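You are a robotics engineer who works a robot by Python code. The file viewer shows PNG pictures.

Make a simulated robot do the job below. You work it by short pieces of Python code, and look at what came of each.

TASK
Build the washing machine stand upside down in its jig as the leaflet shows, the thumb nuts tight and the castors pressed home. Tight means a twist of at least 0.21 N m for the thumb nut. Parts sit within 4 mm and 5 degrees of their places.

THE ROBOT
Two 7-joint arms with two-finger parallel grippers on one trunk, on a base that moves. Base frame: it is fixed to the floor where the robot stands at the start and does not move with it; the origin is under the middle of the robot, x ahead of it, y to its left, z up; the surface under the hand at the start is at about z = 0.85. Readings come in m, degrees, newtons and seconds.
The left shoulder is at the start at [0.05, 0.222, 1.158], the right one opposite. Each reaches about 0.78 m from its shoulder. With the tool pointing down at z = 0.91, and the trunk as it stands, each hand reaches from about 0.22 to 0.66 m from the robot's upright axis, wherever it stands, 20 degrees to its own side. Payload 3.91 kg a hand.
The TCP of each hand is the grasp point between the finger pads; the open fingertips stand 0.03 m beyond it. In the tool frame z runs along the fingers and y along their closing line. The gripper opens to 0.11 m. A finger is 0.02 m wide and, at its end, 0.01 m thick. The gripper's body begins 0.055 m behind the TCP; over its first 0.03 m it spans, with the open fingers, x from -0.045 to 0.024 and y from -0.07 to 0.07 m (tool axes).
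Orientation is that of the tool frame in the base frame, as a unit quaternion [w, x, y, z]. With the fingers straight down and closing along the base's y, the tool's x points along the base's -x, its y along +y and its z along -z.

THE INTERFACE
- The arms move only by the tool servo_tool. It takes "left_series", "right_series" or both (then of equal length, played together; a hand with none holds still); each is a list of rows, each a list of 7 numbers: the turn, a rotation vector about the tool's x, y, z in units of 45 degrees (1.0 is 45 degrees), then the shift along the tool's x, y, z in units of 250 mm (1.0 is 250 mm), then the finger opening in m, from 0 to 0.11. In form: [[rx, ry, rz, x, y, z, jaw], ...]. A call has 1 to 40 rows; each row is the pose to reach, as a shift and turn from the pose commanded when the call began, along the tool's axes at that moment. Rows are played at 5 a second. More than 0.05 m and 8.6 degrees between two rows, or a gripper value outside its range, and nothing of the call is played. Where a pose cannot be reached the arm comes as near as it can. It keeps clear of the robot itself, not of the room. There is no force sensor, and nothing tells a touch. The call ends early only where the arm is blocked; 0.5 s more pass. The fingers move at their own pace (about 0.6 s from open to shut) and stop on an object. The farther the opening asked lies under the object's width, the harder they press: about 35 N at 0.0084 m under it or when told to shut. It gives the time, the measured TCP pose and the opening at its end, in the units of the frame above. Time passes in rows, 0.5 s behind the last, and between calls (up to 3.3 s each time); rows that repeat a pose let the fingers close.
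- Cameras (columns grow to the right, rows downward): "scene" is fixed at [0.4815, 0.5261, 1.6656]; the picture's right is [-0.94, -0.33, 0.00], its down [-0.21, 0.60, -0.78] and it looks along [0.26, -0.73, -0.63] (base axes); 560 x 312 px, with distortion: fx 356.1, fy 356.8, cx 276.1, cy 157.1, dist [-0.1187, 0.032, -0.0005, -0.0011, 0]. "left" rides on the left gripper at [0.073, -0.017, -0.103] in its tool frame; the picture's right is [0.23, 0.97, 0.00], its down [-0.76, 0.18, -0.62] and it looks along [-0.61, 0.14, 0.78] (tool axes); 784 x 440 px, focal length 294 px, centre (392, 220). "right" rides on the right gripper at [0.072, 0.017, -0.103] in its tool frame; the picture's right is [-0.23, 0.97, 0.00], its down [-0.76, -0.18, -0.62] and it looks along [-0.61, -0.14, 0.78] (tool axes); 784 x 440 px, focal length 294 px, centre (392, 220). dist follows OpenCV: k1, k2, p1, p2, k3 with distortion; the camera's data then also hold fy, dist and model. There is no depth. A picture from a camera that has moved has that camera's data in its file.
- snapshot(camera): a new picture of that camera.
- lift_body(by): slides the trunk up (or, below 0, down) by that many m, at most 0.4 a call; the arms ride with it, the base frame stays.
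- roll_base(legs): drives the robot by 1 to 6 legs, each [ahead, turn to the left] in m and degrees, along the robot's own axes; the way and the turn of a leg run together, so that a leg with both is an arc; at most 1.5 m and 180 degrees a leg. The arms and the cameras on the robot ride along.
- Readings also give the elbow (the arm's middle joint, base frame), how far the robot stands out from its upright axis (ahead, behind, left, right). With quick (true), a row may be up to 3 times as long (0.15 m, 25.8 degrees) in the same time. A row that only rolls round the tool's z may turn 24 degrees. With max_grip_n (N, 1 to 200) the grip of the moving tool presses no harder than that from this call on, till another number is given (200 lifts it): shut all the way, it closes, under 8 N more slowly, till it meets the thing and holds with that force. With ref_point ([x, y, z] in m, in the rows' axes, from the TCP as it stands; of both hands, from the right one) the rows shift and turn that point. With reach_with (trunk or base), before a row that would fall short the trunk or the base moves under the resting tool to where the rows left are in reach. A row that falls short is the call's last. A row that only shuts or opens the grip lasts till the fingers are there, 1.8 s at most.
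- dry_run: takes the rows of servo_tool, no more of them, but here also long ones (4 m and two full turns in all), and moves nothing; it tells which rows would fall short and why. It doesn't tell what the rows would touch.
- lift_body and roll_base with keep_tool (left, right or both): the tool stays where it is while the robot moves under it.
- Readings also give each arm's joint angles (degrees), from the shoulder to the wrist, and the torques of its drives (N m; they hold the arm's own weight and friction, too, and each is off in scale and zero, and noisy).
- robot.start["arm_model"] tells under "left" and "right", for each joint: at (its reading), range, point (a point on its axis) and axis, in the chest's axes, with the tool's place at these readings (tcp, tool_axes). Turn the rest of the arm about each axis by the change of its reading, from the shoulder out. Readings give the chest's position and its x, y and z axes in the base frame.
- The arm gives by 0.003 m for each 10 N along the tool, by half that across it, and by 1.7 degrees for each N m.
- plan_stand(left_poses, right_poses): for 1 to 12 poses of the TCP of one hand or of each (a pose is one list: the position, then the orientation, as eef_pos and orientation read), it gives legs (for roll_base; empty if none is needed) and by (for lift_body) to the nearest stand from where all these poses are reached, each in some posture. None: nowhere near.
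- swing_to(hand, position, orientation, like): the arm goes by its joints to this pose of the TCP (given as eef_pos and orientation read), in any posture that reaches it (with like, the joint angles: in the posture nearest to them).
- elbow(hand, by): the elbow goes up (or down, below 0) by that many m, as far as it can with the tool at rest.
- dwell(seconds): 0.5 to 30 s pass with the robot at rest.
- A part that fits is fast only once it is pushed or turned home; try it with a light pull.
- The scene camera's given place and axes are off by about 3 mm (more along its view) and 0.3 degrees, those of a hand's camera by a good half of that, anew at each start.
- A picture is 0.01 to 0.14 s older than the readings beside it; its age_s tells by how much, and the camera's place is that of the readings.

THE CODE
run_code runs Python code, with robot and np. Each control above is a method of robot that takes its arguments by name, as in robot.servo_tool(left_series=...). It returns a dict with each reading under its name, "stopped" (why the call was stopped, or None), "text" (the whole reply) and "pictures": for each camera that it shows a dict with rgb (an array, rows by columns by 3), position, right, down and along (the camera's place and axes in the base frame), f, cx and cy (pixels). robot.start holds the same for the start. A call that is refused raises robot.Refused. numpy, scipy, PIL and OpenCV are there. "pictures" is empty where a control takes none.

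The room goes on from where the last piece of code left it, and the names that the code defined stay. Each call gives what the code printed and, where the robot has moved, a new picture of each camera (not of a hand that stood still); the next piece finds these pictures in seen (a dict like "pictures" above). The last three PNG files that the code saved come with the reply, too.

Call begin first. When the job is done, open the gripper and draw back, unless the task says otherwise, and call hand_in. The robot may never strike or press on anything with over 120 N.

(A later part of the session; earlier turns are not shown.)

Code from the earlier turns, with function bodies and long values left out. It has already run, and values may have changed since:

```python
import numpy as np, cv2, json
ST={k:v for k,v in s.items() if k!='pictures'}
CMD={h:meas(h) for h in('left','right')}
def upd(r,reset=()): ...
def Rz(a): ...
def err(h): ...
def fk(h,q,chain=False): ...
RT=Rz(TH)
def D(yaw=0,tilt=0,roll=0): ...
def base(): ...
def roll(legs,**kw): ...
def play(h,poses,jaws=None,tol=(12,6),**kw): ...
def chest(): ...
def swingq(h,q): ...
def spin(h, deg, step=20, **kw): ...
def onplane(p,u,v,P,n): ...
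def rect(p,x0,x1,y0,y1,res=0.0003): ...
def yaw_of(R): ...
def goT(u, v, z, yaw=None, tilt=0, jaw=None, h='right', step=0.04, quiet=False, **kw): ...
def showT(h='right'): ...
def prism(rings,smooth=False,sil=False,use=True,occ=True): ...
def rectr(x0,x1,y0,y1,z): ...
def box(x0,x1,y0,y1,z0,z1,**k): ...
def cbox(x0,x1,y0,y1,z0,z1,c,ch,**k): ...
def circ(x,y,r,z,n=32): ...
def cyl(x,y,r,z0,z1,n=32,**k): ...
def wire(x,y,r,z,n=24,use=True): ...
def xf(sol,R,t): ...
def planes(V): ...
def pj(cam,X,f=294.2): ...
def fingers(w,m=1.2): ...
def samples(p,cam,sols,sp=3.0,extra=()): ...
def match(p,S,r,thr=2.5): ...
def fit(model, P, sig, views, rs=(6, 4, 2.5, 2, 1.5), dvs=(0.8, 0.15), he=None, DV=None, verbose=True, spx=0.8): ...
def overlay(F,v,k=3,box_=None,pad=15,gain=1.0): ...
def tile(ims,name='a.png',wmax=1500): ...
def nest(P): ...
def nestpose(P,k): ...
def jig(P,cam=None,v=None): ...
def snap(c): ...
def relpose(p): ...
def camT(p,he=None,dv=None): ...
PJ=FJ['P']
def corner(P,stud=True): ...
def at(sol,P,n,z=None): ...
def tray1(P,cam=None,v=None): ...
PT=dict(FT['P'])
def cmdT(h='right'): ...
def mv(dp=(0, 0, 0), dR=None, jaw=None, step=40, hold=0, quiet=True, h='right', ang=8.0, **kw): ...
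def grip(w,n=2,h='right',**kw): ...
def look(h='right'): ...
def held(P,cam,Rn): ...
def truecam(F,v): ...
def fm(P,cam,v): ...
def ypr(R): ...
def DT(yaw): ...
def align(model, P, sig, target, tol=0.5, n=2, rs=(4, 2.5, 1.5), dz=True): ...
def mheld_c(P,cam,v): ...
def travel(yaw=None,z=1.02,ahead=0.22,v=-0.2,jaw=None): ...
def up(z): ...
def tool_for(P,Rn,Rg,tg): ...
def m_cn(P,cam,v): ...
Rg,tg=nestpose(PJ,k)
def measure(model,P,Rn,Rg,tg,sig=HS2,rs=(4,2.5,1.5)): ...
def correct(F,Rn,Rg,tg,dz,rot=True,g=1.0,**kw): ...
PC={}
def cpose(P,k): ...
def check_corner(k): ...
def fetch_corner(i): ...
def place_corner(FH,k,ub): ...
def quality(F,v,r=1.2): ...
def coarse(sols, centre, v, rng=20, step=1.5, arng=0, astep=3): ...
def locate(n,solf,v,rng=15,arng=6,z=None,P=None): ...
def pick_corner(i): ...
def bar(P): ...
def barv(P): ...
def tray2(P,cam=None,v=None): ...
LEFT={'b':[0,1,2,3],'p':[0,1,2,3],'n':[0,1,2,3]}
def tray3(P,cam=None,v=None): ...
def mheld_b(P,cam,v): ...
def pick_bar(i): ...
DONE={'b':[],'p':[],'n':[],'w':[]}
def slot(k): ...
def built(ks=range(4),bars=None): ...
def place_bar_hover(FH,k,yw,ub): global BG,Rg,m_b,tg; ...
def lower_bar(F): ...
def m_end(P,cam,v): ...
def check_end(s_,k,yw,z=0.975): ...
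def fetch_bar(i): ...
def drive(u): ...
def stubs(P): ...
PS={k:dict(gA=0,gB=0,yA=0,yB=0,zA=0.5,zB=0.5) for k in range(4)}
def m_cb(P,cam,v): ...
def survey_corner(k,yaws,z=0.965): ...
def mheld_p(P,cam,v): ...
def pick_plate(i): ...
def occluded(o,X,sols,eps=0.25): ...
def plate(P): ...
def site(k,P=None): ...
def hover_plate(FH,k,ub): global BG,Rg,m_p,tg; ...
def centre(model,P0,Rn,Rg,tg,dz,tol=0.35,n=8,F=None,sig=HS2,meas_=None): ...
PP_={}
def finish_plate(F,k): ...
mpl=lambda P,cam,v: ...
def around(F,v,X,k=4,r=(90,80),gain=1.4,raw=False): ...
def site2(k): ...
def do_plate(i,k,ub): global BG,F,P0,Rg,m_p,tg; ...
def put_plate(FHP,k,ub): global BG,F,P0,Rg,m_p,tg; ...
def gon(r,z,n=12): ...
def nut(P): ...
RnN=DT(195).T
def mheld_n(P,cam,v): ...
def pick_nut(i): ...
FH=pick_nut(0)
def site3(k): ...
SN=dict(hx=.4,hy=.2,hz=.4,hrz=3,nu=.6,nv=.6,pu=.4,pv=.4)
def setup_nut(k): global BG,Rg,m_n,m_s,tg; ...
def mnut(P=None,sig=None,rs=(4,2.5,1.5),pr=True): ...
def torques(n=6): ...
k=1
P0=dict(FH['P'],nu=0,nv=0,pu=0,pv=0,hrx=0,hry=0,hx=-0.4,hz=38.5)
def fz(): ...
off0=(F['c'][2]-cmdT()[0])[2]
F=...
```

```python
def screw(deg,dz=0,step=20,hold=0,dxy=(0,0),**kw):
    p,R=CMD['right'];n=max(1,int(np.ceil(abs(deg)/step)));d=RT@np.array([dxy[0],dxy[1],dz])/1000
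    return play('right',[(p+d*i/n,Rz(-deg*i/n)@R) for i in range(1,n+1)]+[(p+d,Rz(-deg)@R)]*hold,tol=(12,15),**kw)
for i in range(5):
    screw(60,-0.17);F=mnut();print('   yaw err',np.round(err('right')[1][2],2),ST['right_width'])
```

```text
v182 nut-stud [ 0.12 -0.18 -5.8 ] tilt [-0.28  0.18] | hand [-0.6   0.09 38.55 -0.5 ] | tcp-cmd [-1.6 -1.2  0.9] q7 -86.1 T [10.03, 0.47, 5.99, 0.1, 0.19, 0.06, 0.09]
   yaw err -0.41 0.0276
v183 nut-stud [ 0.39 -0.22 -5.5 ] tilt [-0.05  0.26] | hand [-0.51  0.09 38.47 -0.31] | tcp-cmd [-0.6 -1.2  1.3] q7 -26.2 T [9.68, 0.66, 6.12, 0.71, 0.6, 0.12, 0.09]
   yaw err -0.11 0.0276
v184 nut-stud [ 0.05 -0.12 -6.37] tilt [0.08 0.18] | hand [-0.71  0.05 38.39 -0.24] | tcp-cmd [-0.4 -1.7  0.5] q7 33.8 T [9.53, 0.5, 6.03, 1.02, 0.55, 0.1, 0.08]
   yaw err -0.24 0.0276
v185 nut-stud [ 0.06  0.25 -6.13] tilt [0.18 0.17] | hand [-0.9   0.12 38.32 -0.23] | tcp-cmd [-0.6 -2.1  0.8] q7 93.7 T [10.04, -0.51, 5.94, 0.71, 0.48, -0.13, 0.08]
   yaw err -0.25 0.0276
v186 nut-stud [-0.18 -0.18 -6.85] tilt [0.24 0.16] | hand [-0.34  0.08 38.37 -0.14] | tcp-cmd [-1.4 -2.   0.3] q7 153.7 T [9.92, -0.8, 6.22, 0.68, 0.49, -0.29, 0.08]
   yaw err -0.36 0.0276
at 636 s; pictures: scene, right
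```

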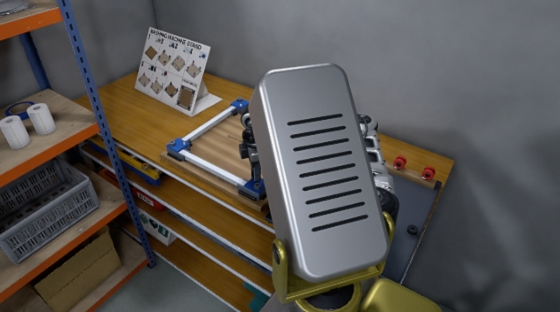

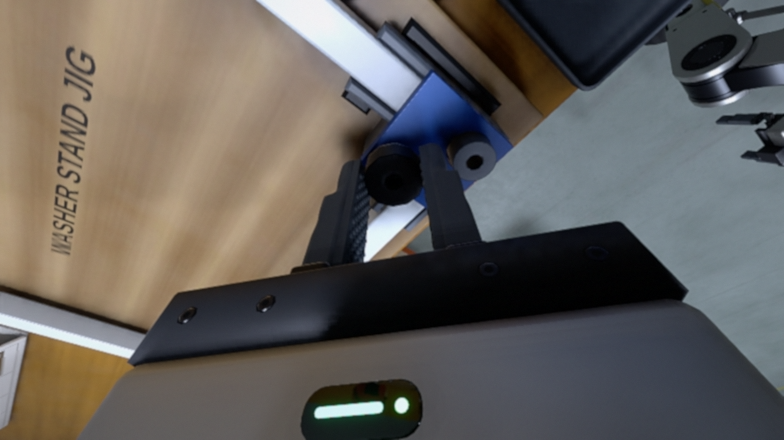

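```python
SS=dict(nu=.6,nv=.6,pu=.4,pv=.4)
def mfree(z,a):
    # nut on its stud at height z (from the stud's top), hand open
    m=lambda P,cam,v: m_s(P)+xf(nut(P),Rz(P['na']),tg+[0,0,P['nz']])
    v=look();F=fit(m,dict(P0,nz=z,na=a),dict(SS,nz=1,na=5),[v],rs=(4,2.5,1.5),dvs=(0.7,0.12),verbose=False);c=truecam(F,v)
    F['v']=v;F['c']=c;F['e']=c[2]+c[3]@[0,0,38.5]-tg;return F
def regrip(z,back,force=10,a=None):
    grip_q(0.037);mv((0,0,8));screw(-back,step=23);mv((0,0,-8+0.0))
    yw=yaw_of(CMD['right'][1])
    for it in range(3):
        F=mfree(z,yw-15);e=F['e']-[0,0,z]
        if np.linalg.norm(e[:2])<0.7 and abs(e[2])<0.8: break
        mv(-e*0.7)
    play('right',[CMD['right']]*5,[0.0]*5,max_grip_n=force)
    print('regrip: nut z %.2f turn %.1f  hand off'%(F['P']['nz'],F['P']['na']-yw+15),np.round(e,1),'w',ST['right_width'])
    assert 0.026<ST['right_width']<0.0315
    return F
def grip_q(w,n=2): play('right',[CMD['right']]*n,[w]*n)
def stroke(total,inc=45,lim=0.2,pitch=1.0):
    done=0;log=[]
    while done<total-1:
        d=min(inc,total-done);screw(d,-pitch*d/360,step=15);done+=d
        t7=ST['right_joint torques'][6];log.append((t7,round(float(err('right')[1][2]),1),round(ST['right_width']*1000,1)))
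        if t7>lim: break
    print('stroke',done,log);return done,t7
z=-6.6;back=300;turned=300
for cyc in range(3):
    F=regrip(z,back);back,t7=stroke(270);turned+=back;z-=back/360
    F=mnut(dict(P0,hx=0));print('turned',turned,'expected z',round(z,2))
    if t7>0.2: break
```

```text
regrip: nut z -7.11 turn 0.2  hand off [-0.3 -0.3  0.2] w 0.0292
stroke 270 [(0.05, -0.1, 29.2), (0.05, -0.1, 29.2), (0.05, 0.1, 29.2), (0.07, 0.1, 29.2), (0.07, -0.2, 29.2), (0.04, -0.1, 29.2)]
v190 nut-stud [ 1.45  0.19 -7.15] tilt [-0.11 -0.15] | hand [-0.12  0.11 38.55 -0.04] | tcp-cmd [-0.7 -0.9 -0.2] q7 123.2 T [9.96, 0.89, 6.06, 0.08, 0.02, 0.07, 0.04]
turned 570 expected z -7.35
regrip: nut z -7.96 turn 0.6  hand off [-0.3 -0.4 -0.1] w 0.0294
stroke 270 [(0.03, 0.0, 29.4), (-0.02, 0.0, 29.4), (0.05, -0.0, 29.4), (0.06, -0.1, 29.4), (0.08, -0.1, 29.4), (-0.03, -0.2, 29.4)]
v192 nut-stud [-0.09  0.08 -7.67] tilt [-0.03  0.34] | hand [-0.36  0.14 38.39 -0.21] | tcp-cmd [-2.2 -1.  -0.1] q7 123.5 T [12.26, 0.7, 7.27, -0.07, 0.16, 0.02, -0.03]
turned 840 expected z -8.1
regrip: nut z -9.09 turn 0.1  hand off [-0.3 -0.1 -0. ] w 0.0297
stroke 270 [(0.03, -0.1, 29.7), (0.05, -0.1, 29.7), (-0.01, -0.0, 29.7), (-0.05, -0.1, 29.7), (0.06, -0.1, 29.7), (0.09, 0.2, 29.7)]
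v194 nut-stud [ 0.08 -0.06 -8.22] tilt [-0.05  0.29] | hand [-0.26  0.14 38.49  0.03] | tcp-cmd [-2.1 -1.   0.2] q7 123.3 T [11.24, 0.67, 7.15, -0.21, -0.03, -0.05, 0.09]
turned 1110 expected z -8.85
at 680 s; pictures: scene, right
```

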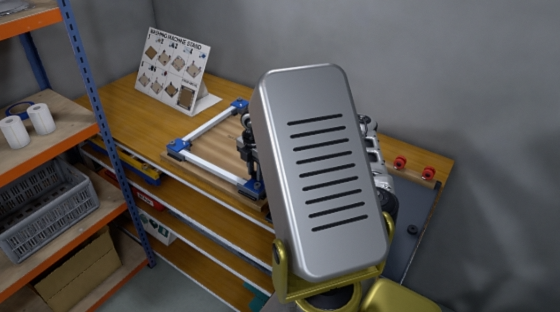

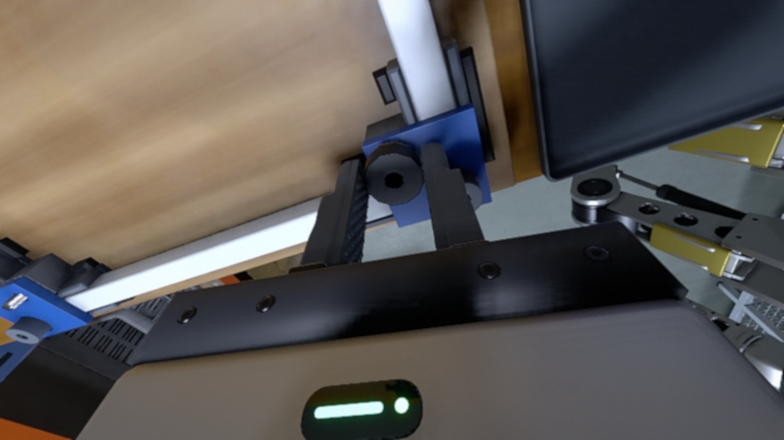

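```python
z=-9.3
for cyc in range(5):
    F=regrip(z,back);back,t7=stroke(270,inc=30,lim=0.17);turned+=back;z-=back/360
    print('turned',turned,'expected z',round(z,2))
    if t7>0.17: break
F=mnut(dict(P0,hx=0))
```

```text
regrip: nut z -9.71 turn 0.6  hand off [-0.5  0.3 -0.3] w 0.0294
stroke 270 [(0.08, 0.0, 29.4), (-0.02, 0.2, 29.4), (0.0, -0.1, 29.4), (0.05, -0.1, 29.4), (0.08, 0.2, 29.4), (0.05, -0.0, 29.4), (0.09, 0.1, 29.4), (0.05, 0.0, 29.4), (0.12, -0.1, 29.4)]
turned 1380 expected z -10.05
regrip: nut z -10.93 turn 0.5  hand off [-0.3  0.2  0.3] w 0.0298
stroke 120 [(0.08, 0.0, 29.8), (0.15, 0.1, 29.8), (0.11, 0.0, 27.6), (0.22, 0.4, 27.7)]
turned 1500 expected z -10.38
v199 nut-stud [ 1.05  0.15 -8.88] tilt [ 0.01 -0.1 ] | hand [-0.49  0.11 38.26  0.21] | tcp-cmd [-0.9 -0.4  0.8] q7 -27.0 T [9.57, 2.25, 5.78, 0.19, 0.08, 0.28, 0.22]
at 707 s; pictures: scene, right
```

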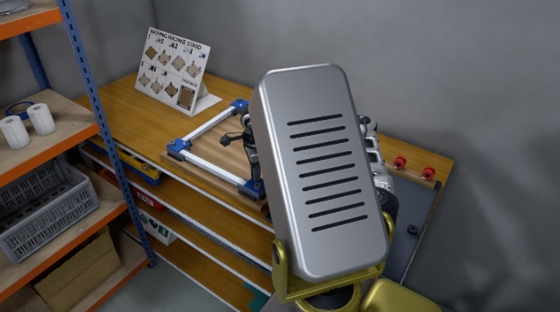

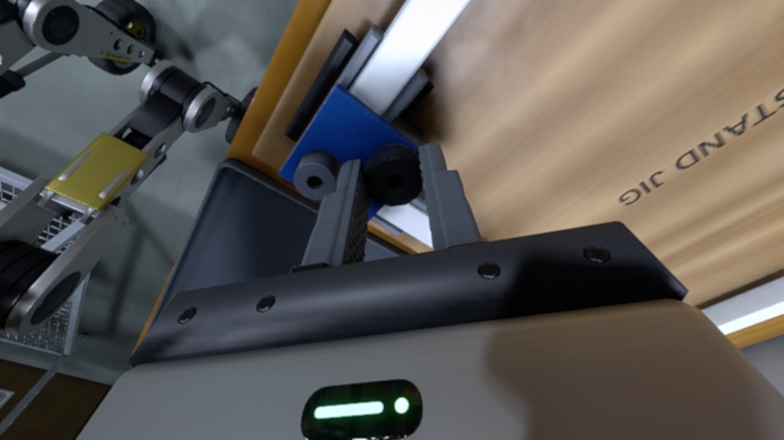

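```python
def tighten(goal=0.45,inc=8,n=14):
    for i in range(n):
        screw(inc,-inc/360,step=8,hold=1);t7=ST['right_joint torques'][6]
        print('q7',ST['right_joint angles'][6],'T7',t7,'lag',round(float(err('right')[1][2]),2),'w',ST['right_width'],ST['right_joint torques'][:6])
        if t7>=goal or ST['right_joint angles'][6]>160: break
    return i+1,t7
n_,t7=tighten()
F=mnut(dict(P0,hx=0),sig=dict(SN,hrz=10,hz=1))
tile([around(F,F['v'],tg,k=5,r=(80,70),gain=2)])
```

```text
q7 -19.0 T7 0.25 lag 0.13 w 0.0281 [9.83, 1.25, 6.12, -0.03, 0.03, 0.1]
q7 -11.0 T7 0.26 lag 0.15 w 0.0285 [9.95, 0.95, 6.22, -0.05, 0.03, 0.02]
q7 -3.0 T7 0.23 lag 0.29 w 0.0289 [9.7, 2.17, 5.98, 0.16, 0.07, 0.32]
q7 4.9 T7 0.2 lag 0.24 w 0.0293 [10.3, 1.07, 5.99, -0.23, -0.04, -0.04]
q7 13.0 T7 0.19 lag 0.1 w 0.0295 [9.91, 1.24, 6.12, 0.24, -0.09, -0.03]
q7 20.9 T7 0.13 lag 0.3 w 0.0291 [10.55, 0.27, 6.03, -0.11, -0.04, -0.26]
q7 29.3 T7 -0.01 lag -0.03 w 0.0277 [10.35, 0.73, 6.05, 0.03, 0.11, 0.02]
q7 36.7 T7 0.26 lag 0.57 w 0.0278 [9.88, 1.14, 6.12, 0.44, 0.1, 0.04]
q7 44.8 T7 0.3 lag 0.36 w 0.0283 [10.07, 0.92, 6.3, 0.03, 0.05, 0.0]
q7 52.9 T7 0.23 lag 0.31 w 0.029 [10.28, 1.1, 6.05, 0.01, 0.05, -0.05]
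q7 61.0 T7 0.18 lag 0.2 w 0.0295 [9.66, 0.4, 5.86, 0.19, 0.46, 0.14]
q7 69.2 T7 0.2 lag 0.16 w 0.0295 [9.92, 0.96, 6.29, -0.32, -0.01, -0.06]
q7 77.2 T7 0.08 lag 0.18 w 0.0287 [9.99, 1.47, 6.1, 0.42, 0.0, -0.17]
q7 85.5 T7 0.05 lag -0.19 w 0.0274 [10.31, 1.2, 6.09, 0.07, 0.03, 0.0]
v200 nut-stud [-0.24 -0.06 -9.83] tilt [-0.17  0.25] | hand [-0.32  0.2  38.31  7.43] | tcp-cmd [-2.2 -1.1  0.2] q7 85.5 T [10.31, 1.2, 6.09, 0.07, 0.03, 0.0, 0.05]
at 716 s; pictures: scene, right, a.png
```

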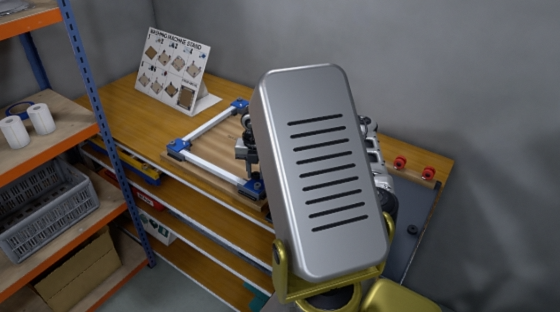

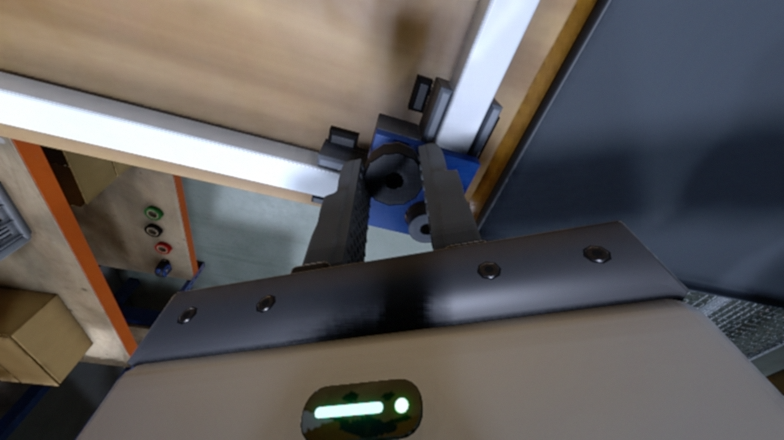

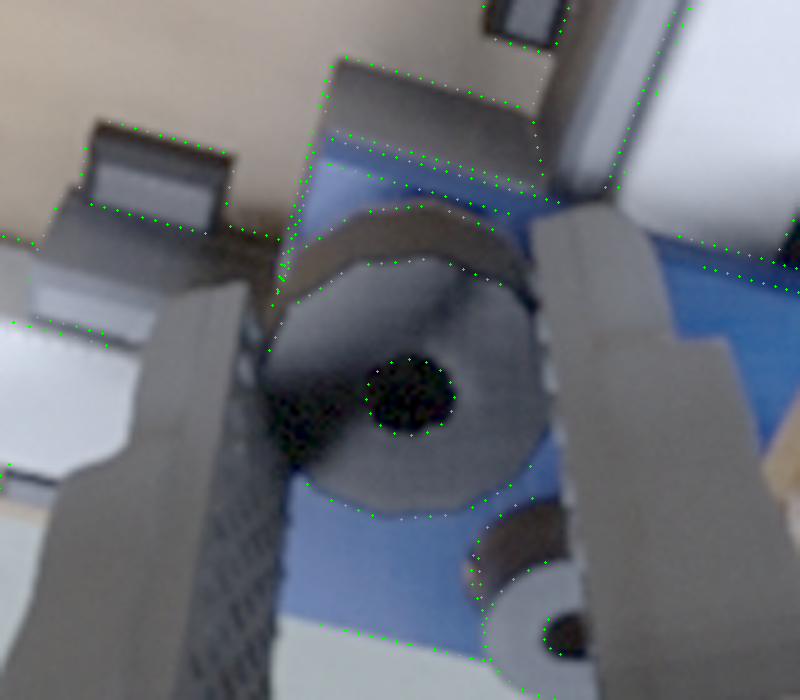

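```python
play('right',[CMD['right']]*4,[0.0]*4,max_grip_n=20);print(ST['right_width'])
n_,t7=tighten(goal=0.45,inc=4,n=12)
```

```text
0.0273
q7 88.8 T7 0.31 lag 0.55 w 0.0273 [10.27, 0.4, 6.51, -0.12, 0.0, -0.42]
q7 92.7 T7 0.36 lag 0.65 w 0.0273 [10.09, 1.38, 6.34, 0.19, 0.02, -0.18]
q7 96.7 T7 0.37 lag 0.76 w 0.0273 [9.94, 1.55, 6.24, 0.1, -0.01, -0.12]
q7 101.0 T7 0.38 lag 0.54 w 0.0273 [9.79, 1.07, 6.15, 0.0, 0.03, 0.09]
q7 104.8 T7 0.37 lag 0.65 w 0.0273 [9.47, 1.03, 5.87, 0.53, 0.46, 0.18]
q7 108.8 T7 0.39 lag 0.6 w 0.0273 [9.69, 1.0, 6.04, -0.01, 0.1, 0.08]
q7 112.6 T7 0.42 lag 0.77 w 0.0273 [10.06, 1.03, 5.96, -0.16, -0.01, 0.06]
q7 116.7 T7 0.43 lag 0.76 w 0.0273 [9.86, 1.06, 6.24, -0.33, 0.07, 0.04]
q7 120.8 T7 0.44 lag 0.56 w 0.0273 [10.01, 1.03, 6.25, -0.39, 0.04, 0.04]
q7 124.7 T7 0.44 lag 0.58 w 0.0273 [10.02, 1.11, 6.27, -0.43, 0.02, 0.01]
q7 128.6 T7 0.46 lag 0.67 w 0.0273 [10.0, 1.16, 6.26, -0.38, 0.07, 0.0]
at 723 s; pictures: scene, right
```

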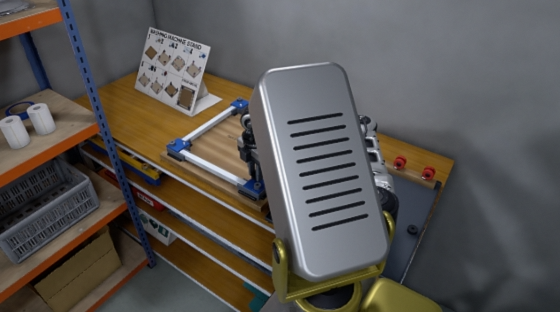

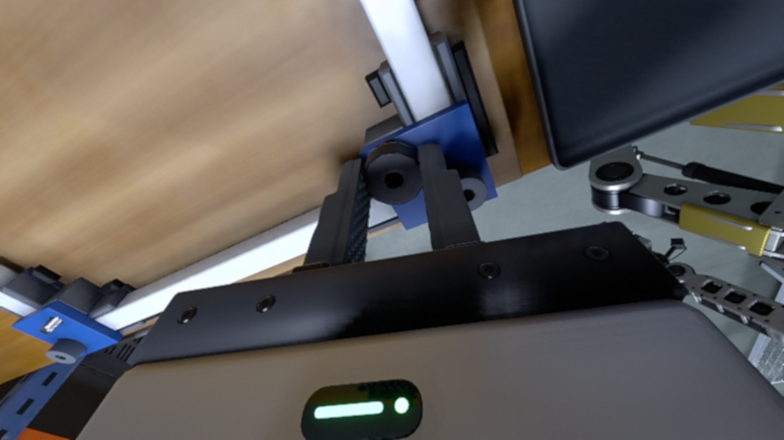

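```python
TQ={1:0.46}
def release_nut(k):
    screw(-0.7);grip_q(0.036);mv((0,0,12),step=6);mv((0,0,28),jaw=0.06);DONE['n'].append(k)
def m_full(P,cam,v):
    k=P['k'];Rc_,tc=cpose(P,k)
    return xf(nest(PJ),*nestpose(PJ,k))+xf(corner(PT,stud=False)+stubs(P),Rc_,tc)+xf(plate(dict(PT,pt=6.6))[:2],Rc_@Rz(P['a_']),tc+[P['u_'],P['v_'],24+P['z_']])+xf(nut(PT),Rz(P['na']),tc+Rc_@[-29,-29,32.6+P['nz']])
def check_full(k,poses):
    R,t=nestpose(PJ,k);p=t+R@[-20,-20,0];vs=[]
    for yw,tl,z in poses:
        goT(p[0]/1000,p[1]/1000,z,yw,tl,jaw=0.1,quiet=True);vs.append(look())
    P=dict(PC[k],k=k,**PS[k],**{n:PP_[k][n] for n in('a_','u_','v_')},z_=2.3,nz=0,na=0);P['dz']=0.4
    F=fit(m_full,P,dict(du=1,dv=1,dz=.5,da=.5,rx=.5,ry=.5,a_=1,u_=.5,v_=.5,z_=1,nz=2,na=10,yA=.4,yB=.4),vs,rs=(4,2.5,1.5),dvs=(0.7,0.12))
    for n in('du','dv','da'): PC[k][n]=F['P'][n]
    for n in('a_','u_','v_'): PP_[k][n]=F['P'][n]
    return [around(F,v,p+[0,0,30],k=4,r=(85,75),gain=1.6) for v in vs]
release_nut(1)
tile(check_full(1,[(135,0,0.975),(135,25,0.975)]))
```

```text
n 1417 matched 1248 med|e| 0.29 | du=0.32(0.16) dv=0.15(0.18) dz=0.57(0.31) da=-0.36(0.11) rx=0.08(0.15) ry=0.25(0.15) a_=-0.38(0.15) u_=1.05(0.12) v_=0.58(0.13) z_=2.37(0.23) nz=0.31(0.18) na=-5.75(2.08) yA=-0.04(0.10) yB=-0.13(0.10)
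at 729 s; pictures: scene, right, a.png
```

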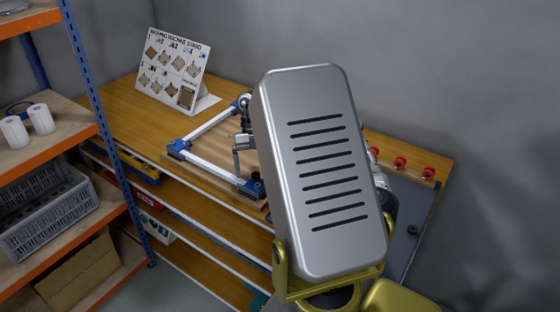

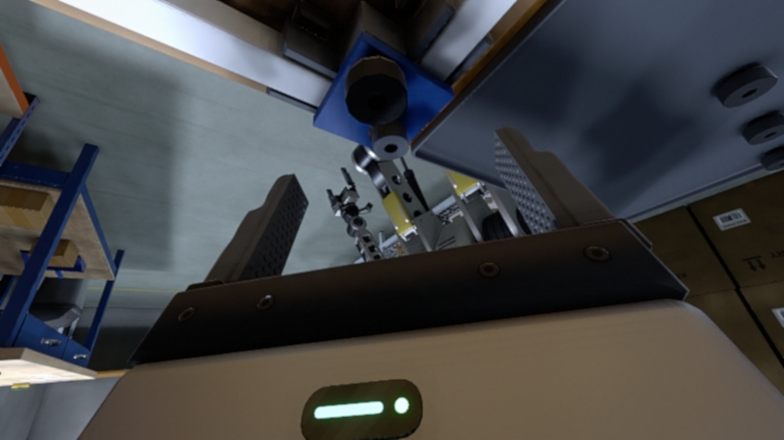

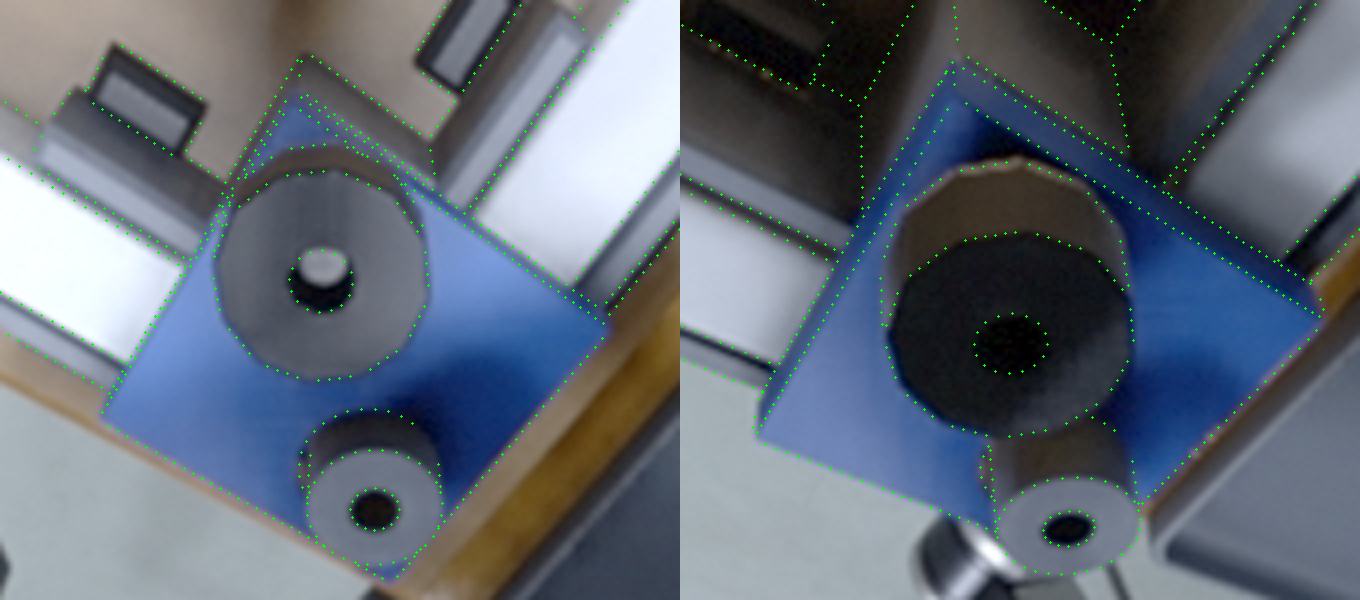

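```python
def start_nut(i,k,ub,s_yaw):
    global P0,F
    up(1.02);travel(180,jaw=0.05);drive(max(0.08,PT[f'n{i}u']/1000-0.38))
    FH=pick_nut(i)
    up(1.02);travel(-100);drive(ub);setup_nut(k)
    P0=dict(FH['P'],nu=0,nv=0,pu=0,pv=0,hrx=0,hry=0,hz=38.5)
    goT(tg[0]/1000,tg[1]/1000,1.0,-100,quiet=True)
    q7=ST['right_joint angles'][6];yw=-100+(q7+152) if s_yaw is None else s_yaw
    goT(tg[0]/1000,tg[1]/1000,1.0,yw);mv((0,0,tg[2]+38.5+10-1000))
    F=mnut(rs=(6,4,2.5,1.5));q=quality(F,F['v']);print('q',q);assert q>0.55
    mv(-(F['e']-[0,0,3]),DT(yw)@F['c'][3].T)
    F=centre(None,None,None,None,None,2.0,meas_=mnut,tol=0.5)
    off0=(F['c'][2]-cmdT()[0])[2]
    mv((0,0,-5),step=2.5);F=mnut();assert F['e'][2]<-1.8
    for j in range(5):
        mv((0,0,-1.5));F=mnut()
        if (F['c'][2]-cmdT()[0])[2]-off0>1.1: break
    return F
F=start_nut(1,0,0.72,None)
```

```text
right T [ 612.5 -200.8 1020.3] yaw 180.0 err [-0.3 -0.8  0.3] [-0.2 -0.1 -0. ] w 0.05 q [ 92 113 -79 107 -87 103  -6]
base(T) [ 0.1898  0.3571 -1.7   ] out [0.331, 0.293, 0.447, 0.607] t 734.6
n1 coarse 3.73 0.0 0.0 -6.0 -> [ 568.17 -146.14   -4.17] was [ 568.71 -146.82    0.08] quality 0.96
off [ 1.16 -0.77 -2.81] q 0.8
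off [ 0.37  0.55 -0.44] q 0.75
off [-0.15 -0.06  0.23] q 0.71
width 0.0279
n 57 matched 40 med|e| 0.08 | hx=-0.33(0.48) hy=0.10(0.21) hz=38.47(0.64) hrx=0.01(0.46) hry=0.00(0.67) hrz=-0.01(2.11)
q 0.7017543859649122
right T [ 400.2 -201.8 1021. ] yaw -99.8 err [-1.8 -1.8  1. ] [-0.2  0.2  0.2] w 0.0279 q [ 94 112 -80 106 -88 104 -88]
base(T) [ 0.7207  0.3409 -1.9   ] out [0.293, 0.293, 0.447, 0.601] t 748.9
right T [1167.8  -44.1 1000.3] yaw -2.8 err [-2.3 -0.5  0.3] [0.1 0.  0.1] w 0.0279 q [  88   65  -80   91  -90   99 -152]
v208 nut-stud [-1.69  0.88 11.04] tilt [ 0.01 -0.24] | hand [-0.3   0.04 38.49 -0.19] | tcp-cmd [-2.   0.7  1. ] q7 -152.3 T [9.87, 1.11, 6.14, 0.28, -0.04, -0.1, 0.06]
q 0.8058455114822547
v209 nut-stud [-0.29 -0.22  1.79] tilt [-0.24  0.12] | hand [-0.34  0.06 38.52  0.08] | tcp-cmd [-2.5  0.7 -0.2] q7 -152.7 T [10.8, 0.76, 5.82, 0.13, -0.06, 0.02, 0.0]
v210 nut-stud [ 0.04 -0.38 -2.66] tilt [-0.09  0.03] | hand [-0.29  0.05 38.48  0.11] | tcp-cmd [-2.   0.5  0.4] q7 -152.7 T [9.95, 0.93, 5.97, 0.03, -0.01, -0.08, 0.0]
v211 nut-stud [-0.22 -0.49 -3.53] tilt [-0.08 -0.02] | hand [-0.29  0.03 38.47  0.02] | tcp-cmd [-2.2  0.4  1. ] q7 -152.7 T [9.93, 0.66, 5.98, 0.11, -0.01, -0.07, 0.03]
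at 757 s; pictures: scene, right, left, a.png
```

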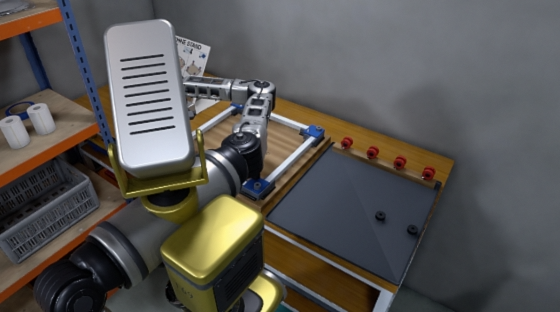

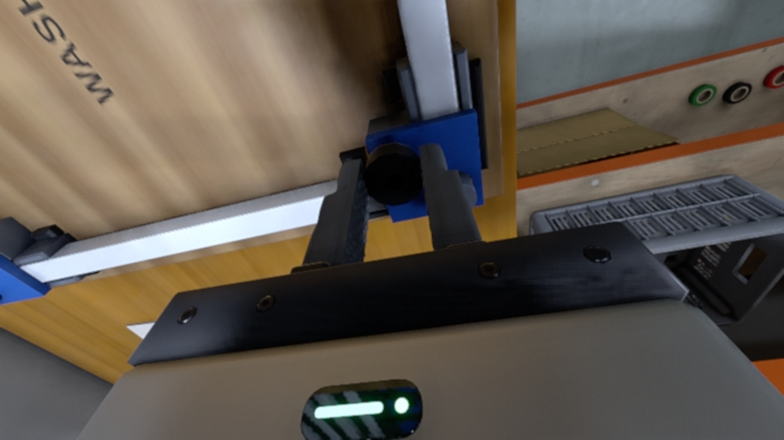

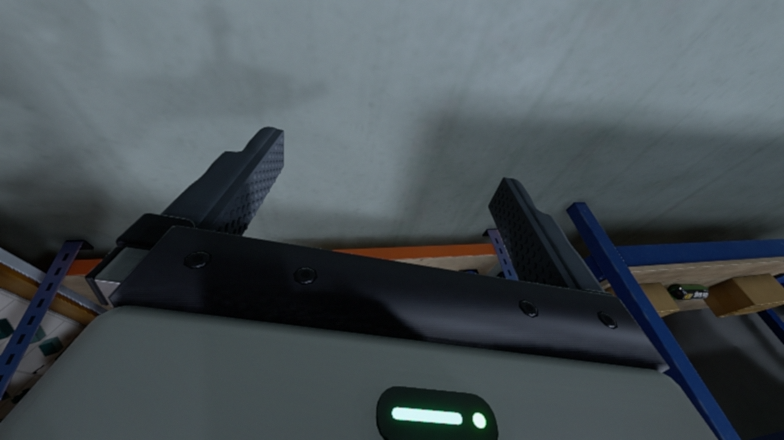

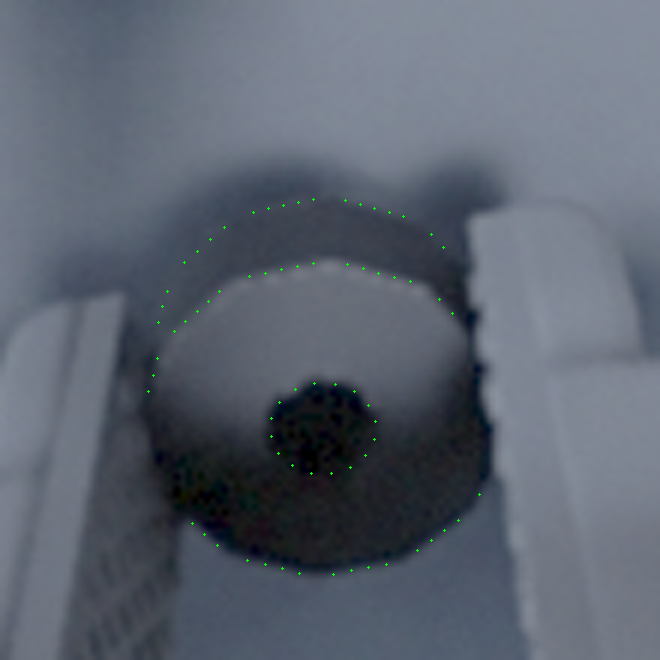

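```python
for j in range(4):
    zz=F['e'][2];mv((0,0,-1.5));F=mnut()
    if F['e'][2]>zz-0.5: break
```

```text
v212 nut-stud [-0.11 -0.14 -5.55] tilt [-0.11 -0.04] | hand [-0.23  0.03 38.47 -0.11] | tcp-cmd [-2.1  0.7  0.5] q7 -152.7 T [10.9, 2.1, 6.7, 0.18, -0.09, 0.34, 0.05]
v213 nut-stud [-0.15 -0.15 -5.54] tilt [-0.11 -0.06] | hand [-0.24  0.03 38.46 -0.02] | tcp-cmd [-2.2  0.7  2. ] q7 -152.7 T [10.02, 0.99, 6.01, -0.29, -0.21, 0.17, 0.0]
at 758 s; pictures: scene
```

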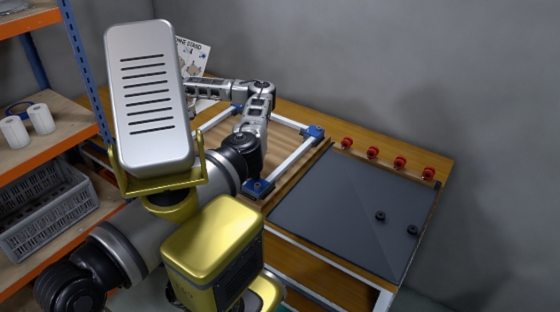

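```python
def run_nut(k,force=20,goal=0.44,span=300):
    global F
    z=-5.6;turned=0;t7=0
    for cyc in range(8):
        done=0;log=[]
        while done<span-1:
            d=60 if (turned<1260 and t7<0.15) else (20 if t7<0.33 else 10)
            d=min(d,span-done);screw(d,-1.2*d/360,step=15);done+=d;turned+=d
            t7=ST['right_joint torques'][6];lag=float(err('right')[1][2]);log.append('%.2f/%.1f/%.1f'%(t7,lag,ST['right_width']*1000))
            if t7>=goal: break
        z-=1.2*done/360
        print('turned',turned,'z',round(z,2),' '.join(log))
        if t7>=goal: TQ[k]=t7;return True
        if turned>2000: return False
        F=regrip(z,done,force=force)
        if abs(F['P']['nz']-z)>2.5: print('nut height odd');return False
        dz=0.5*(F['P']['nz']+0.4-z);z+=dz
    return False
ok=run_nut(0);print(ok)
```

```text
turned 300 z -6.6 0.09/-0.1/27.9 0.09/-0.1/27.9 0.06/-0.3/27.9 0.10/-0.1/27.7 0.09/-0.0/27.7
regrip: nut z -6.41 turn -1.8  hand off [-0.1  0.2  0.5] w 0.0288
turned 600 z -7.31 0.07/0.1/28.8 0.07/-0.1/28.8 0.07/-0.1/28.8 0.03/-0.1/28.8 0.08/-0.4/28.8
regrip: nut z -7.57 turn -1.3  hand off [-0.2 -0.3  0.2] w 0.0283
turned 900 z -8.24 -0.01/-0.2/28.3 0.04/0.1/28.3 0.05/-0.1/28.3 0.08/0.2/28.3 0.07/-0.1/28.3
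regrip: nut z -8.59 turn -1.9  hand off [-0.1 -0.2  0.1] w 0.0279
turned 1200 z -9.22 0.00/-0.1/27.9 0.05/0.1/27.9 0.08/0.0/27.7 0.07/-0.1/27.7 0.05/-0.1/27.7
regrip: nut z -9.56 turn -1.2  hand off [-0.4 -0.5 -0.1] w 0.0289
turned 1500 z -10.19 0.04/-0.1/28.9 0.06/-0.1/28.9 0.07/0.2/28.9 0.06/0.0/28.9 0.07/0.0/28.9 0.11/0.3/28.9 0.08/0.0/28.9 0.14/0.1/28.9 0.13/0.2/28.9 0.14/0.2/28.9 0.21/0.4/28.9 0.19/0.1/28.9 0.30/0.5/28.9
regrip: nut z -10.93 turn -1.4  hand off [ 0.1  0.  -0.6] w 0.0282
turned 1560 z -10.56 0.34/0.3/27.2 0.31/0.5/27.1 0.41/0.5/27.1 0.51/0.8/27.1
True
at 834 s; pictures: scene, right
```

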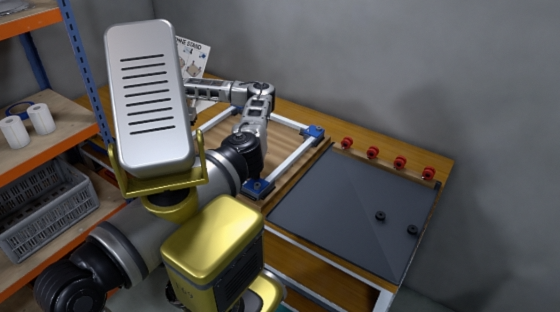

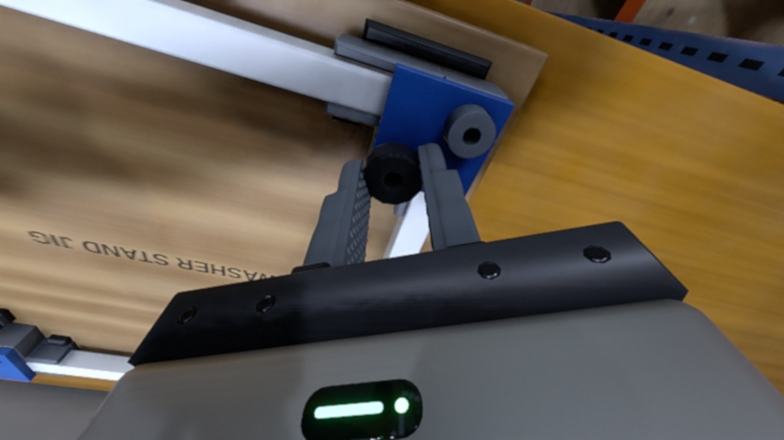

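```python
release_nut(0)
ims=check_full(0,[(100,0,0.975),(190,0,0.975)])
def start_nut(i,k,ub):
    global P0,F
    up(1.02);travel(180,jaw=0.05);drive(max(0.08,PT[f'n{i}u']/1000-0.38))
    FH=pick_nut(i)
    up(1.02);travel(-120);drive(ub);setup_nut(k)
    P0=dict(FH['P'],nu=0,nv=0,pu=0,pv=0,hrx=0,hry=0,hz=38.5)
    goT(tg[0]/1000,tg[1]/1000,1.0,-120,quiet=True)
    q7=ST['right_joint angles'][6];yw=-120+(q7+152)
    goT(tg[0]/1000,tg[1]/1000,1.0,yw);mv((0,0,tg[2]+38.5+10-1000))
    F=mnut(rs=(6,4,2.5,1.5));q=quality(F,F['v']);print('q',q);assert q>0.55
    mv(-(F['e']-[0,0,3]),DT(yw)@F['c'][3].T)
    F=centre(None,None,None,None,None,2.0,meas_=mnut,tol=0.55)
    mv((0,0,-5),step=2.5);F=mnut();assert F['e'][2]<-1.5
    for j in range(6):
        zz=F['e'][2];mv((0,0,-1.5));F=mnut()
        if F['e'][2]>zz-0.5 and F['e'][2]<-4.6: break
    return F
F=start_nut(2,2,0.58)
tile(ims)
```

```text
n 1295 matched 1194 med|e| 0.28 | du=-0.30(0.11) dv=-0.12(0.15) dz=0.65(0.26) da=-0.08(0.10) rx=0.03(0.16) ry=-0.06(0.15) a_=-0.18(0.16) u_=0.57(0.11) v_=-0.69(0.11) z_=1.90(0.23) nz=1.13(0.21) na=-7.40(2.04) yA=0.05(0.12) yB=-0.05(0.09)
right T [ 934.2 -199.9 1021.6] yaw 179.7 err [-3.6  0.1  1.6] [ 0.3 -0.2 -0.3] w 0.0501 q [ 92 113 -78 110 -86 103  -4]
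base(T) [ 0.0899  0.3627 -1.7   ] out [0.332, 0.293, 0.448, 0.593] t 851.9
n2 coarse 3.69 0.0 0.0 0.0 -> [ 468.88 -147.07    0.17] was [ 468.73 -147.12    0.35] quality 0.99
off [-0.23 -0.04 -4.57] q 0.92
off [-0.34 -0.11 -0.37] q 0.86
width 0.0278
n 57 matched 56 med|e| 0.08 | hx=-0.24(0.39) hy=0.09(0.19) hz=38.30(0.57) hrx=0.05(0.46) hry=0.00(0.63) hrz=-0.22(2.03)
q 0.9824561403508771
right T [ 310.5 -199.7 1020.1] yaw -119.7 err [1.  0.3 0.1] [-0.  -0.   0.3] w 0.0278 q [ 93 112 -79 105 -87 104 -68]
base(T) [ 0.5841  0.3505 -1.5   ] out [0.31, 0.293, 0.447, 0.602] t 863.8
right T [ 842.9 -360.6  999.4] yaw -64.7 err [ 0.5 -0.  -0.6] [-0.  -0.1  0.2] w 0.0278 q [  84   92  -74   58  -96   99 -152]
v227 nut-stud [-0.17 -1.2   9.45] tilt [-0.01  0.12] | hand [-0.4   0.07 38.55 -0.07] | tcp-cmd [-0.4 -0.8 -0.5] q7 -151.5 T [4.65, 3.12, 5.32, 0.18, 0.0, 0.04, 0.05]
q 0.8891129032258065
v228 nut-stud [0.62 0.07 3.31] tilt [ 0.11 -0.33] | hand [-0.38  0.06 38.53  0.02] | tcp-cmd [ 0.3 -1.  -0.2] q7 -151.5 T [4.67, 2.45, 5.27, -0.29, -0.04, 0.08, -0.02]
v229 nut-stud [ 0.67 -0.08  2.5 ] tilt [ 0.09 -0.33] | hand [-0.38  0.07 38.54  0.13] | tcp-cmd [ 0.7 -1.1 -0.1] q7 -151.5 T [3.8, 3.15, 4.86, -0.02, 0.11, -0.08, 0.02]
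v230 nut-stud [ 0.66 -0.06  2.41] tilt [ 0.1  -0.33] | hand [-0.4   0.07 38.53 -0.08] | tcp-cmd [ 1.1 -1.1  0.2] q7 -151.5 T [4.07, 3.38, 5.03, -0.09, 0.01, -0.01, 0.02]
v231 nut-stud [-1.1   0.24  2.39] tilt [ 0.12 -0.23] | hand [-0.39  0.06 38.51 -0.07] | tcp-cmd [-0.2 -0.8  0.4] q7 -151.4 T [3.84, 2.94, 4.92, -0.19, 0.09, -0.03, 0.01]
v232 nut-stud [ 0.64 -0.1   1.16] tilt [ 0.16 -0.37] | hand [-0.39  0.07 38.52 -0.01] | tcp-cmd [ 0.9 -1.1 -0.6] q7 -151.5 T [3.89, 2.91, 4.96, -0.07, -0.02, -0.06, 0.04]
v233 nut-stud [-1.27  0.28  2.15] tilt [ 0.15 -0.23] | hand [-0.39  0.07 38.52  0.06] | tcp-cmd [-0.7 -0.7 -0.1] q7 -151.4 T [4.63, 3.03, 5.17, -0.25, 0.09, 0.04, 0.0]
v234 nut-stud [ 0.53 -0.16  1.97] tilt [ 0.14 -0.28] | hand [-0.4   0.07 38.54  0.03] | tcp-cmd [ 0.4 -1.  -0.2] q7 -151.5 T [4.56, 2.85, 5.16, -0.1, -0.04, 0.0, 0.04]
v235 nut-stud [ 0.5  -0.06 -3.3 ] tilt [ 0.17 -0.23] | hand [-0.38  0.06 38.51 -0.09] | tcp-cmd [ 0.4 -0.9 -0.5] q7 -151.5 T [4.05, 2.77, 5.0, -0.17, 0.17, -0.3, 0.02]
v236 nut-stud [ 0.5  -0.05 -4.29] tilt [ 0.09 -0.26] | hand [-0.35  0.08 38.51  0.18] | tcp-cmd [ 0.3 -0.9  0. ] q7 -151.5 T [3.89, 2.75, 4.89, -0.41, 0.08, -0.07, 0.0]
v237 nut-stud [ 0.39  0.13 -4.97] tilt [-0.2  -0.31] | hand [-0.31  0.05 38.47 -0.02] | tcp-cmd [ 0.  -0.8  0.8] q7 -151.6 T [3.34, 3.11, 4.29, 0.13, 0.09, -0.13, 0.05]
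v238 nut-stud [ 0.32  0.12 -5.05] tilt [-0.18 -0.24] | hand [-0.31  0.04 38.45  0.09] | tcp-cmd [-0.  -0.8  2.2] q7 -151.6 T [2.84, 2.57, 3.67, -0.07, 0.23, -0.05, 0.03]
at 873 s; pictures: scene, right, left, a.png
```

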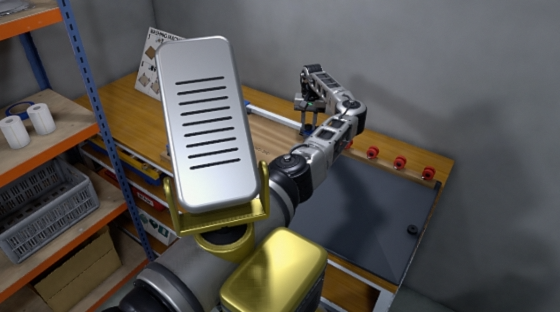

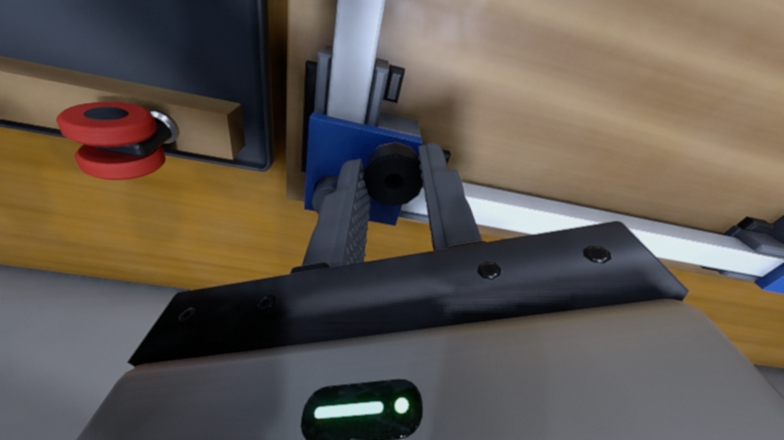

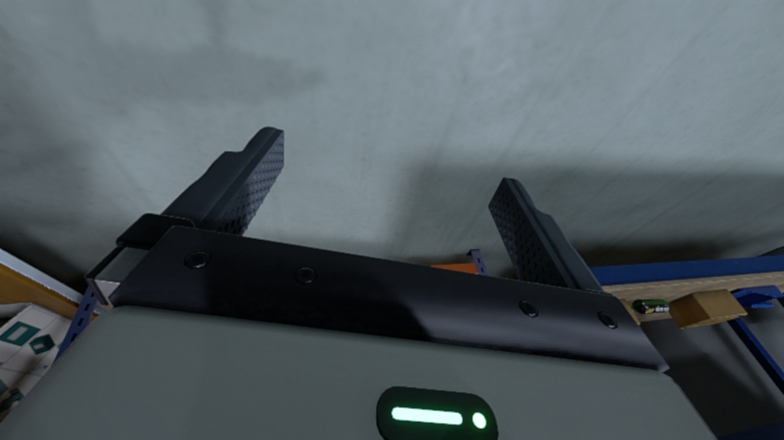

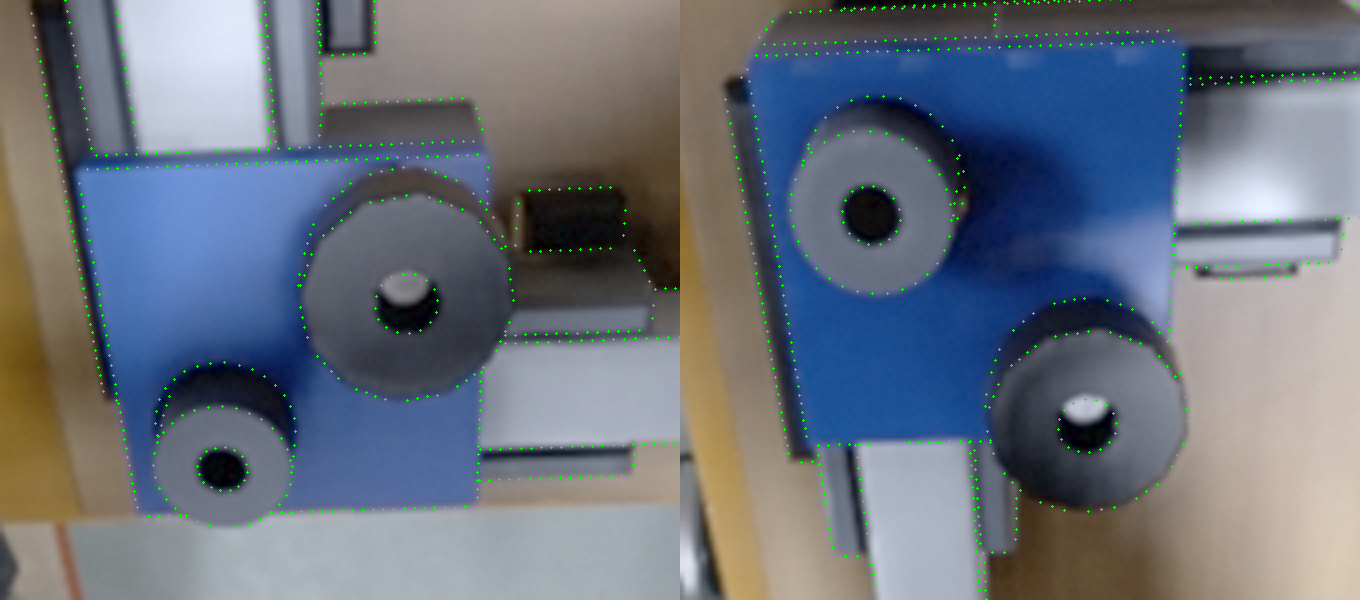

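```python
ok=run_nut(2);print(ok)
```

```text
turned 300 z -6.6 0.09/0.4/27.6 0.09/0.2/27.6 0.09/0.3/27.6 0.02/0.0/27.6 0.09/0.4/27.6
regrip: nut z -6.29 turn -1.2  hand off [-0.  -0.2  0.1] w 0.0289
turned 600 z -7.24 0.06/0.1/28.9 0.09/-0.2/28.9 0.04/-0.1/28.9 0.07/0.0/28.9 0.02/0.1/28.9
regrip: nut z -7.15 turn -0.8  hand off [-0.1  0.4 -0.5] w 0.0281
turned 900 z -8.0 0.09/0.3/28.1 0.08/-0.2/28.1 0.05/0.0/28.1 0.08/-0.1/28.1 0.01/-0.2/28.1
regrip: nut z -8.27 turn -1.2  hand off [ 0.5 -0.2 -0.1] w 0.0278
turned 1200 z -8.93 0.09/-0.1/27.8 0.07/-0.1/27.8 0.09/-0.1/27.8 0.00/0.2/27.7 0.03/-0.1/27.7
regrip: nut z -9.14 turn -0.8  hand off [ 0.4 -0.4  0.2] w 0.029
turned 1500 z -9.83 0.08/-0.1/29.0 0.06/0.0/29.0 0.05/-0.0/29.0 0.06/-0.1/29.0 0.10/-0.2/29.0 0.11/-0.1/29.0 0.11/-0.1/29.0 0.13/0.1/29.0 0.13/-0.1/29.0 0.12/0.1/29.0 0.22/0.3/29.0 0.25/0.5/29.0 0.19/0.1/29.1
FELL SHORT [ 0.5764 -1.0873 12.345 ] [-1.6759  0.116   0.1005]
time: 946.9
left_eef_pos: [0.8743, 0.5259, 0.409]
left_orientation: [0.142, 0.165, 0.973, 0.079]
left_width: 0.1101
left_joint angles: [-17.4, 10.0, 8.4, 40.4, 14.5, -8.5, -21.2]
left_joint torques: [0.26, 3.1, 0.93, 1.52, 0.1, 0.29, -0.09]
left_elbow: [0.7092, 0.468, 0.8516]
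right_eef_pos: [0.7315, -0.5523, 0.9499]
right_orientation: [0.008, 0.634, 0.773, -0.011]
right_width: 0.0367
right_joint angles: [25.8, 97.1, -37.8, 59.9, -79.5, 82.1, -151.4]
right_joint torques: [-1.6, 3.7, -1.53, 0.66, 0.97, 1.34, 0.2]
right_elbow: [0.5603, -0.3194, 1.1703]
right joints allow a turn about the tool's z of: [320.0, -20.0]
trunk travel left (down, up): [-0.382, 0.1]
robot x, y, heading: [0.652, 0.1987, -15.5]
stands out: [0.339, 0.293, 0.448, 0.747]
chest position: [0.6517, 0.1986, 1.14]
chest axes: [[0.9629, -0.2699, 0.0006], [0.2699, 0.9629, -0.0024], [0.0001, 0.0024, 1.0]]
Traceback (most recent call last):
  File "code72", line 16, in run_nut
    F=regrip(z,done,force=force)
  File "code65", line 14, in regrip
    mv(-e*0.7)
    ~~^^^^^^^^
  File "code28", line 8, in mv
    r=play(h,poses,[JAW[h] if jaw is None else jaw]*len(poses),**kw)
  File "code11", line 16, in play
    print('FELL SHORT',e,a);print(r['text'][:1500]);CMD[h]=meas(h);raise RuntimeError('short')
                                                                   ^^^^^^^^^^^^^^^^^^^^^^^^^^^
RuntimeError: short
at 947 s; pictures: scene, right
```

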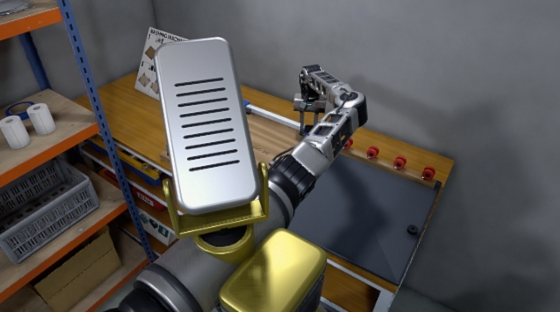

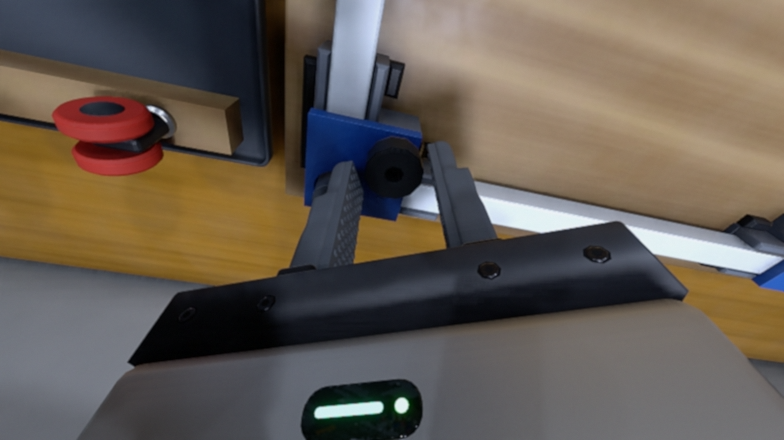

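```python
r=robot.servo_tool(right_series=[[0,0,0,0,0,-0.012/0.25*i,0.037] for i in(1,2,3)]);upd(r,('right',));showT();print(ST['right_joint torques'])
yw=yaw_of(CMD['right'][1]);goT(tg[0]/1000,tg[1]/1000,0.965,-124.7)
F=mfree(-10.3,-124.7-15);print(F['e'],F['P']['nz'],F['P']['na'],F['P']['nu'],F['P']['nv'],F['P']['pu'],F['P']['pv'],quality(F,F['v']))
tile([around(F,F['v'],tg,k=4,r=(100,90),gain=1.8)])
```

```text
right T [ 842.1 -358.1  972.7] yaw -64.7 err [0. 0. 0.] [0. 0. 0.] w 0.0371 q [  31   96  -36   59  -83   89 -152]
[4.32, 12.03, 5.17, -1.09, -0.03, 0.06, 0.05]
right T [ 842.4 -360.4  965.3] yaw -125.0 err [0.  0.2 0.3] [-0.1  0.2 -0.3] w 0.0371 q [ 29  96 -35  58 -83  88 -92]
[-0.5907 -0.6626  9.548 ] -10.218564403435469 -136.3929141194297 -0.9407323276307046 -0.2961173563163642 -0.42308768250584233 0.7012192826622963 0.798219584569733
at 950 s; pictures: scene, right, a.png
```

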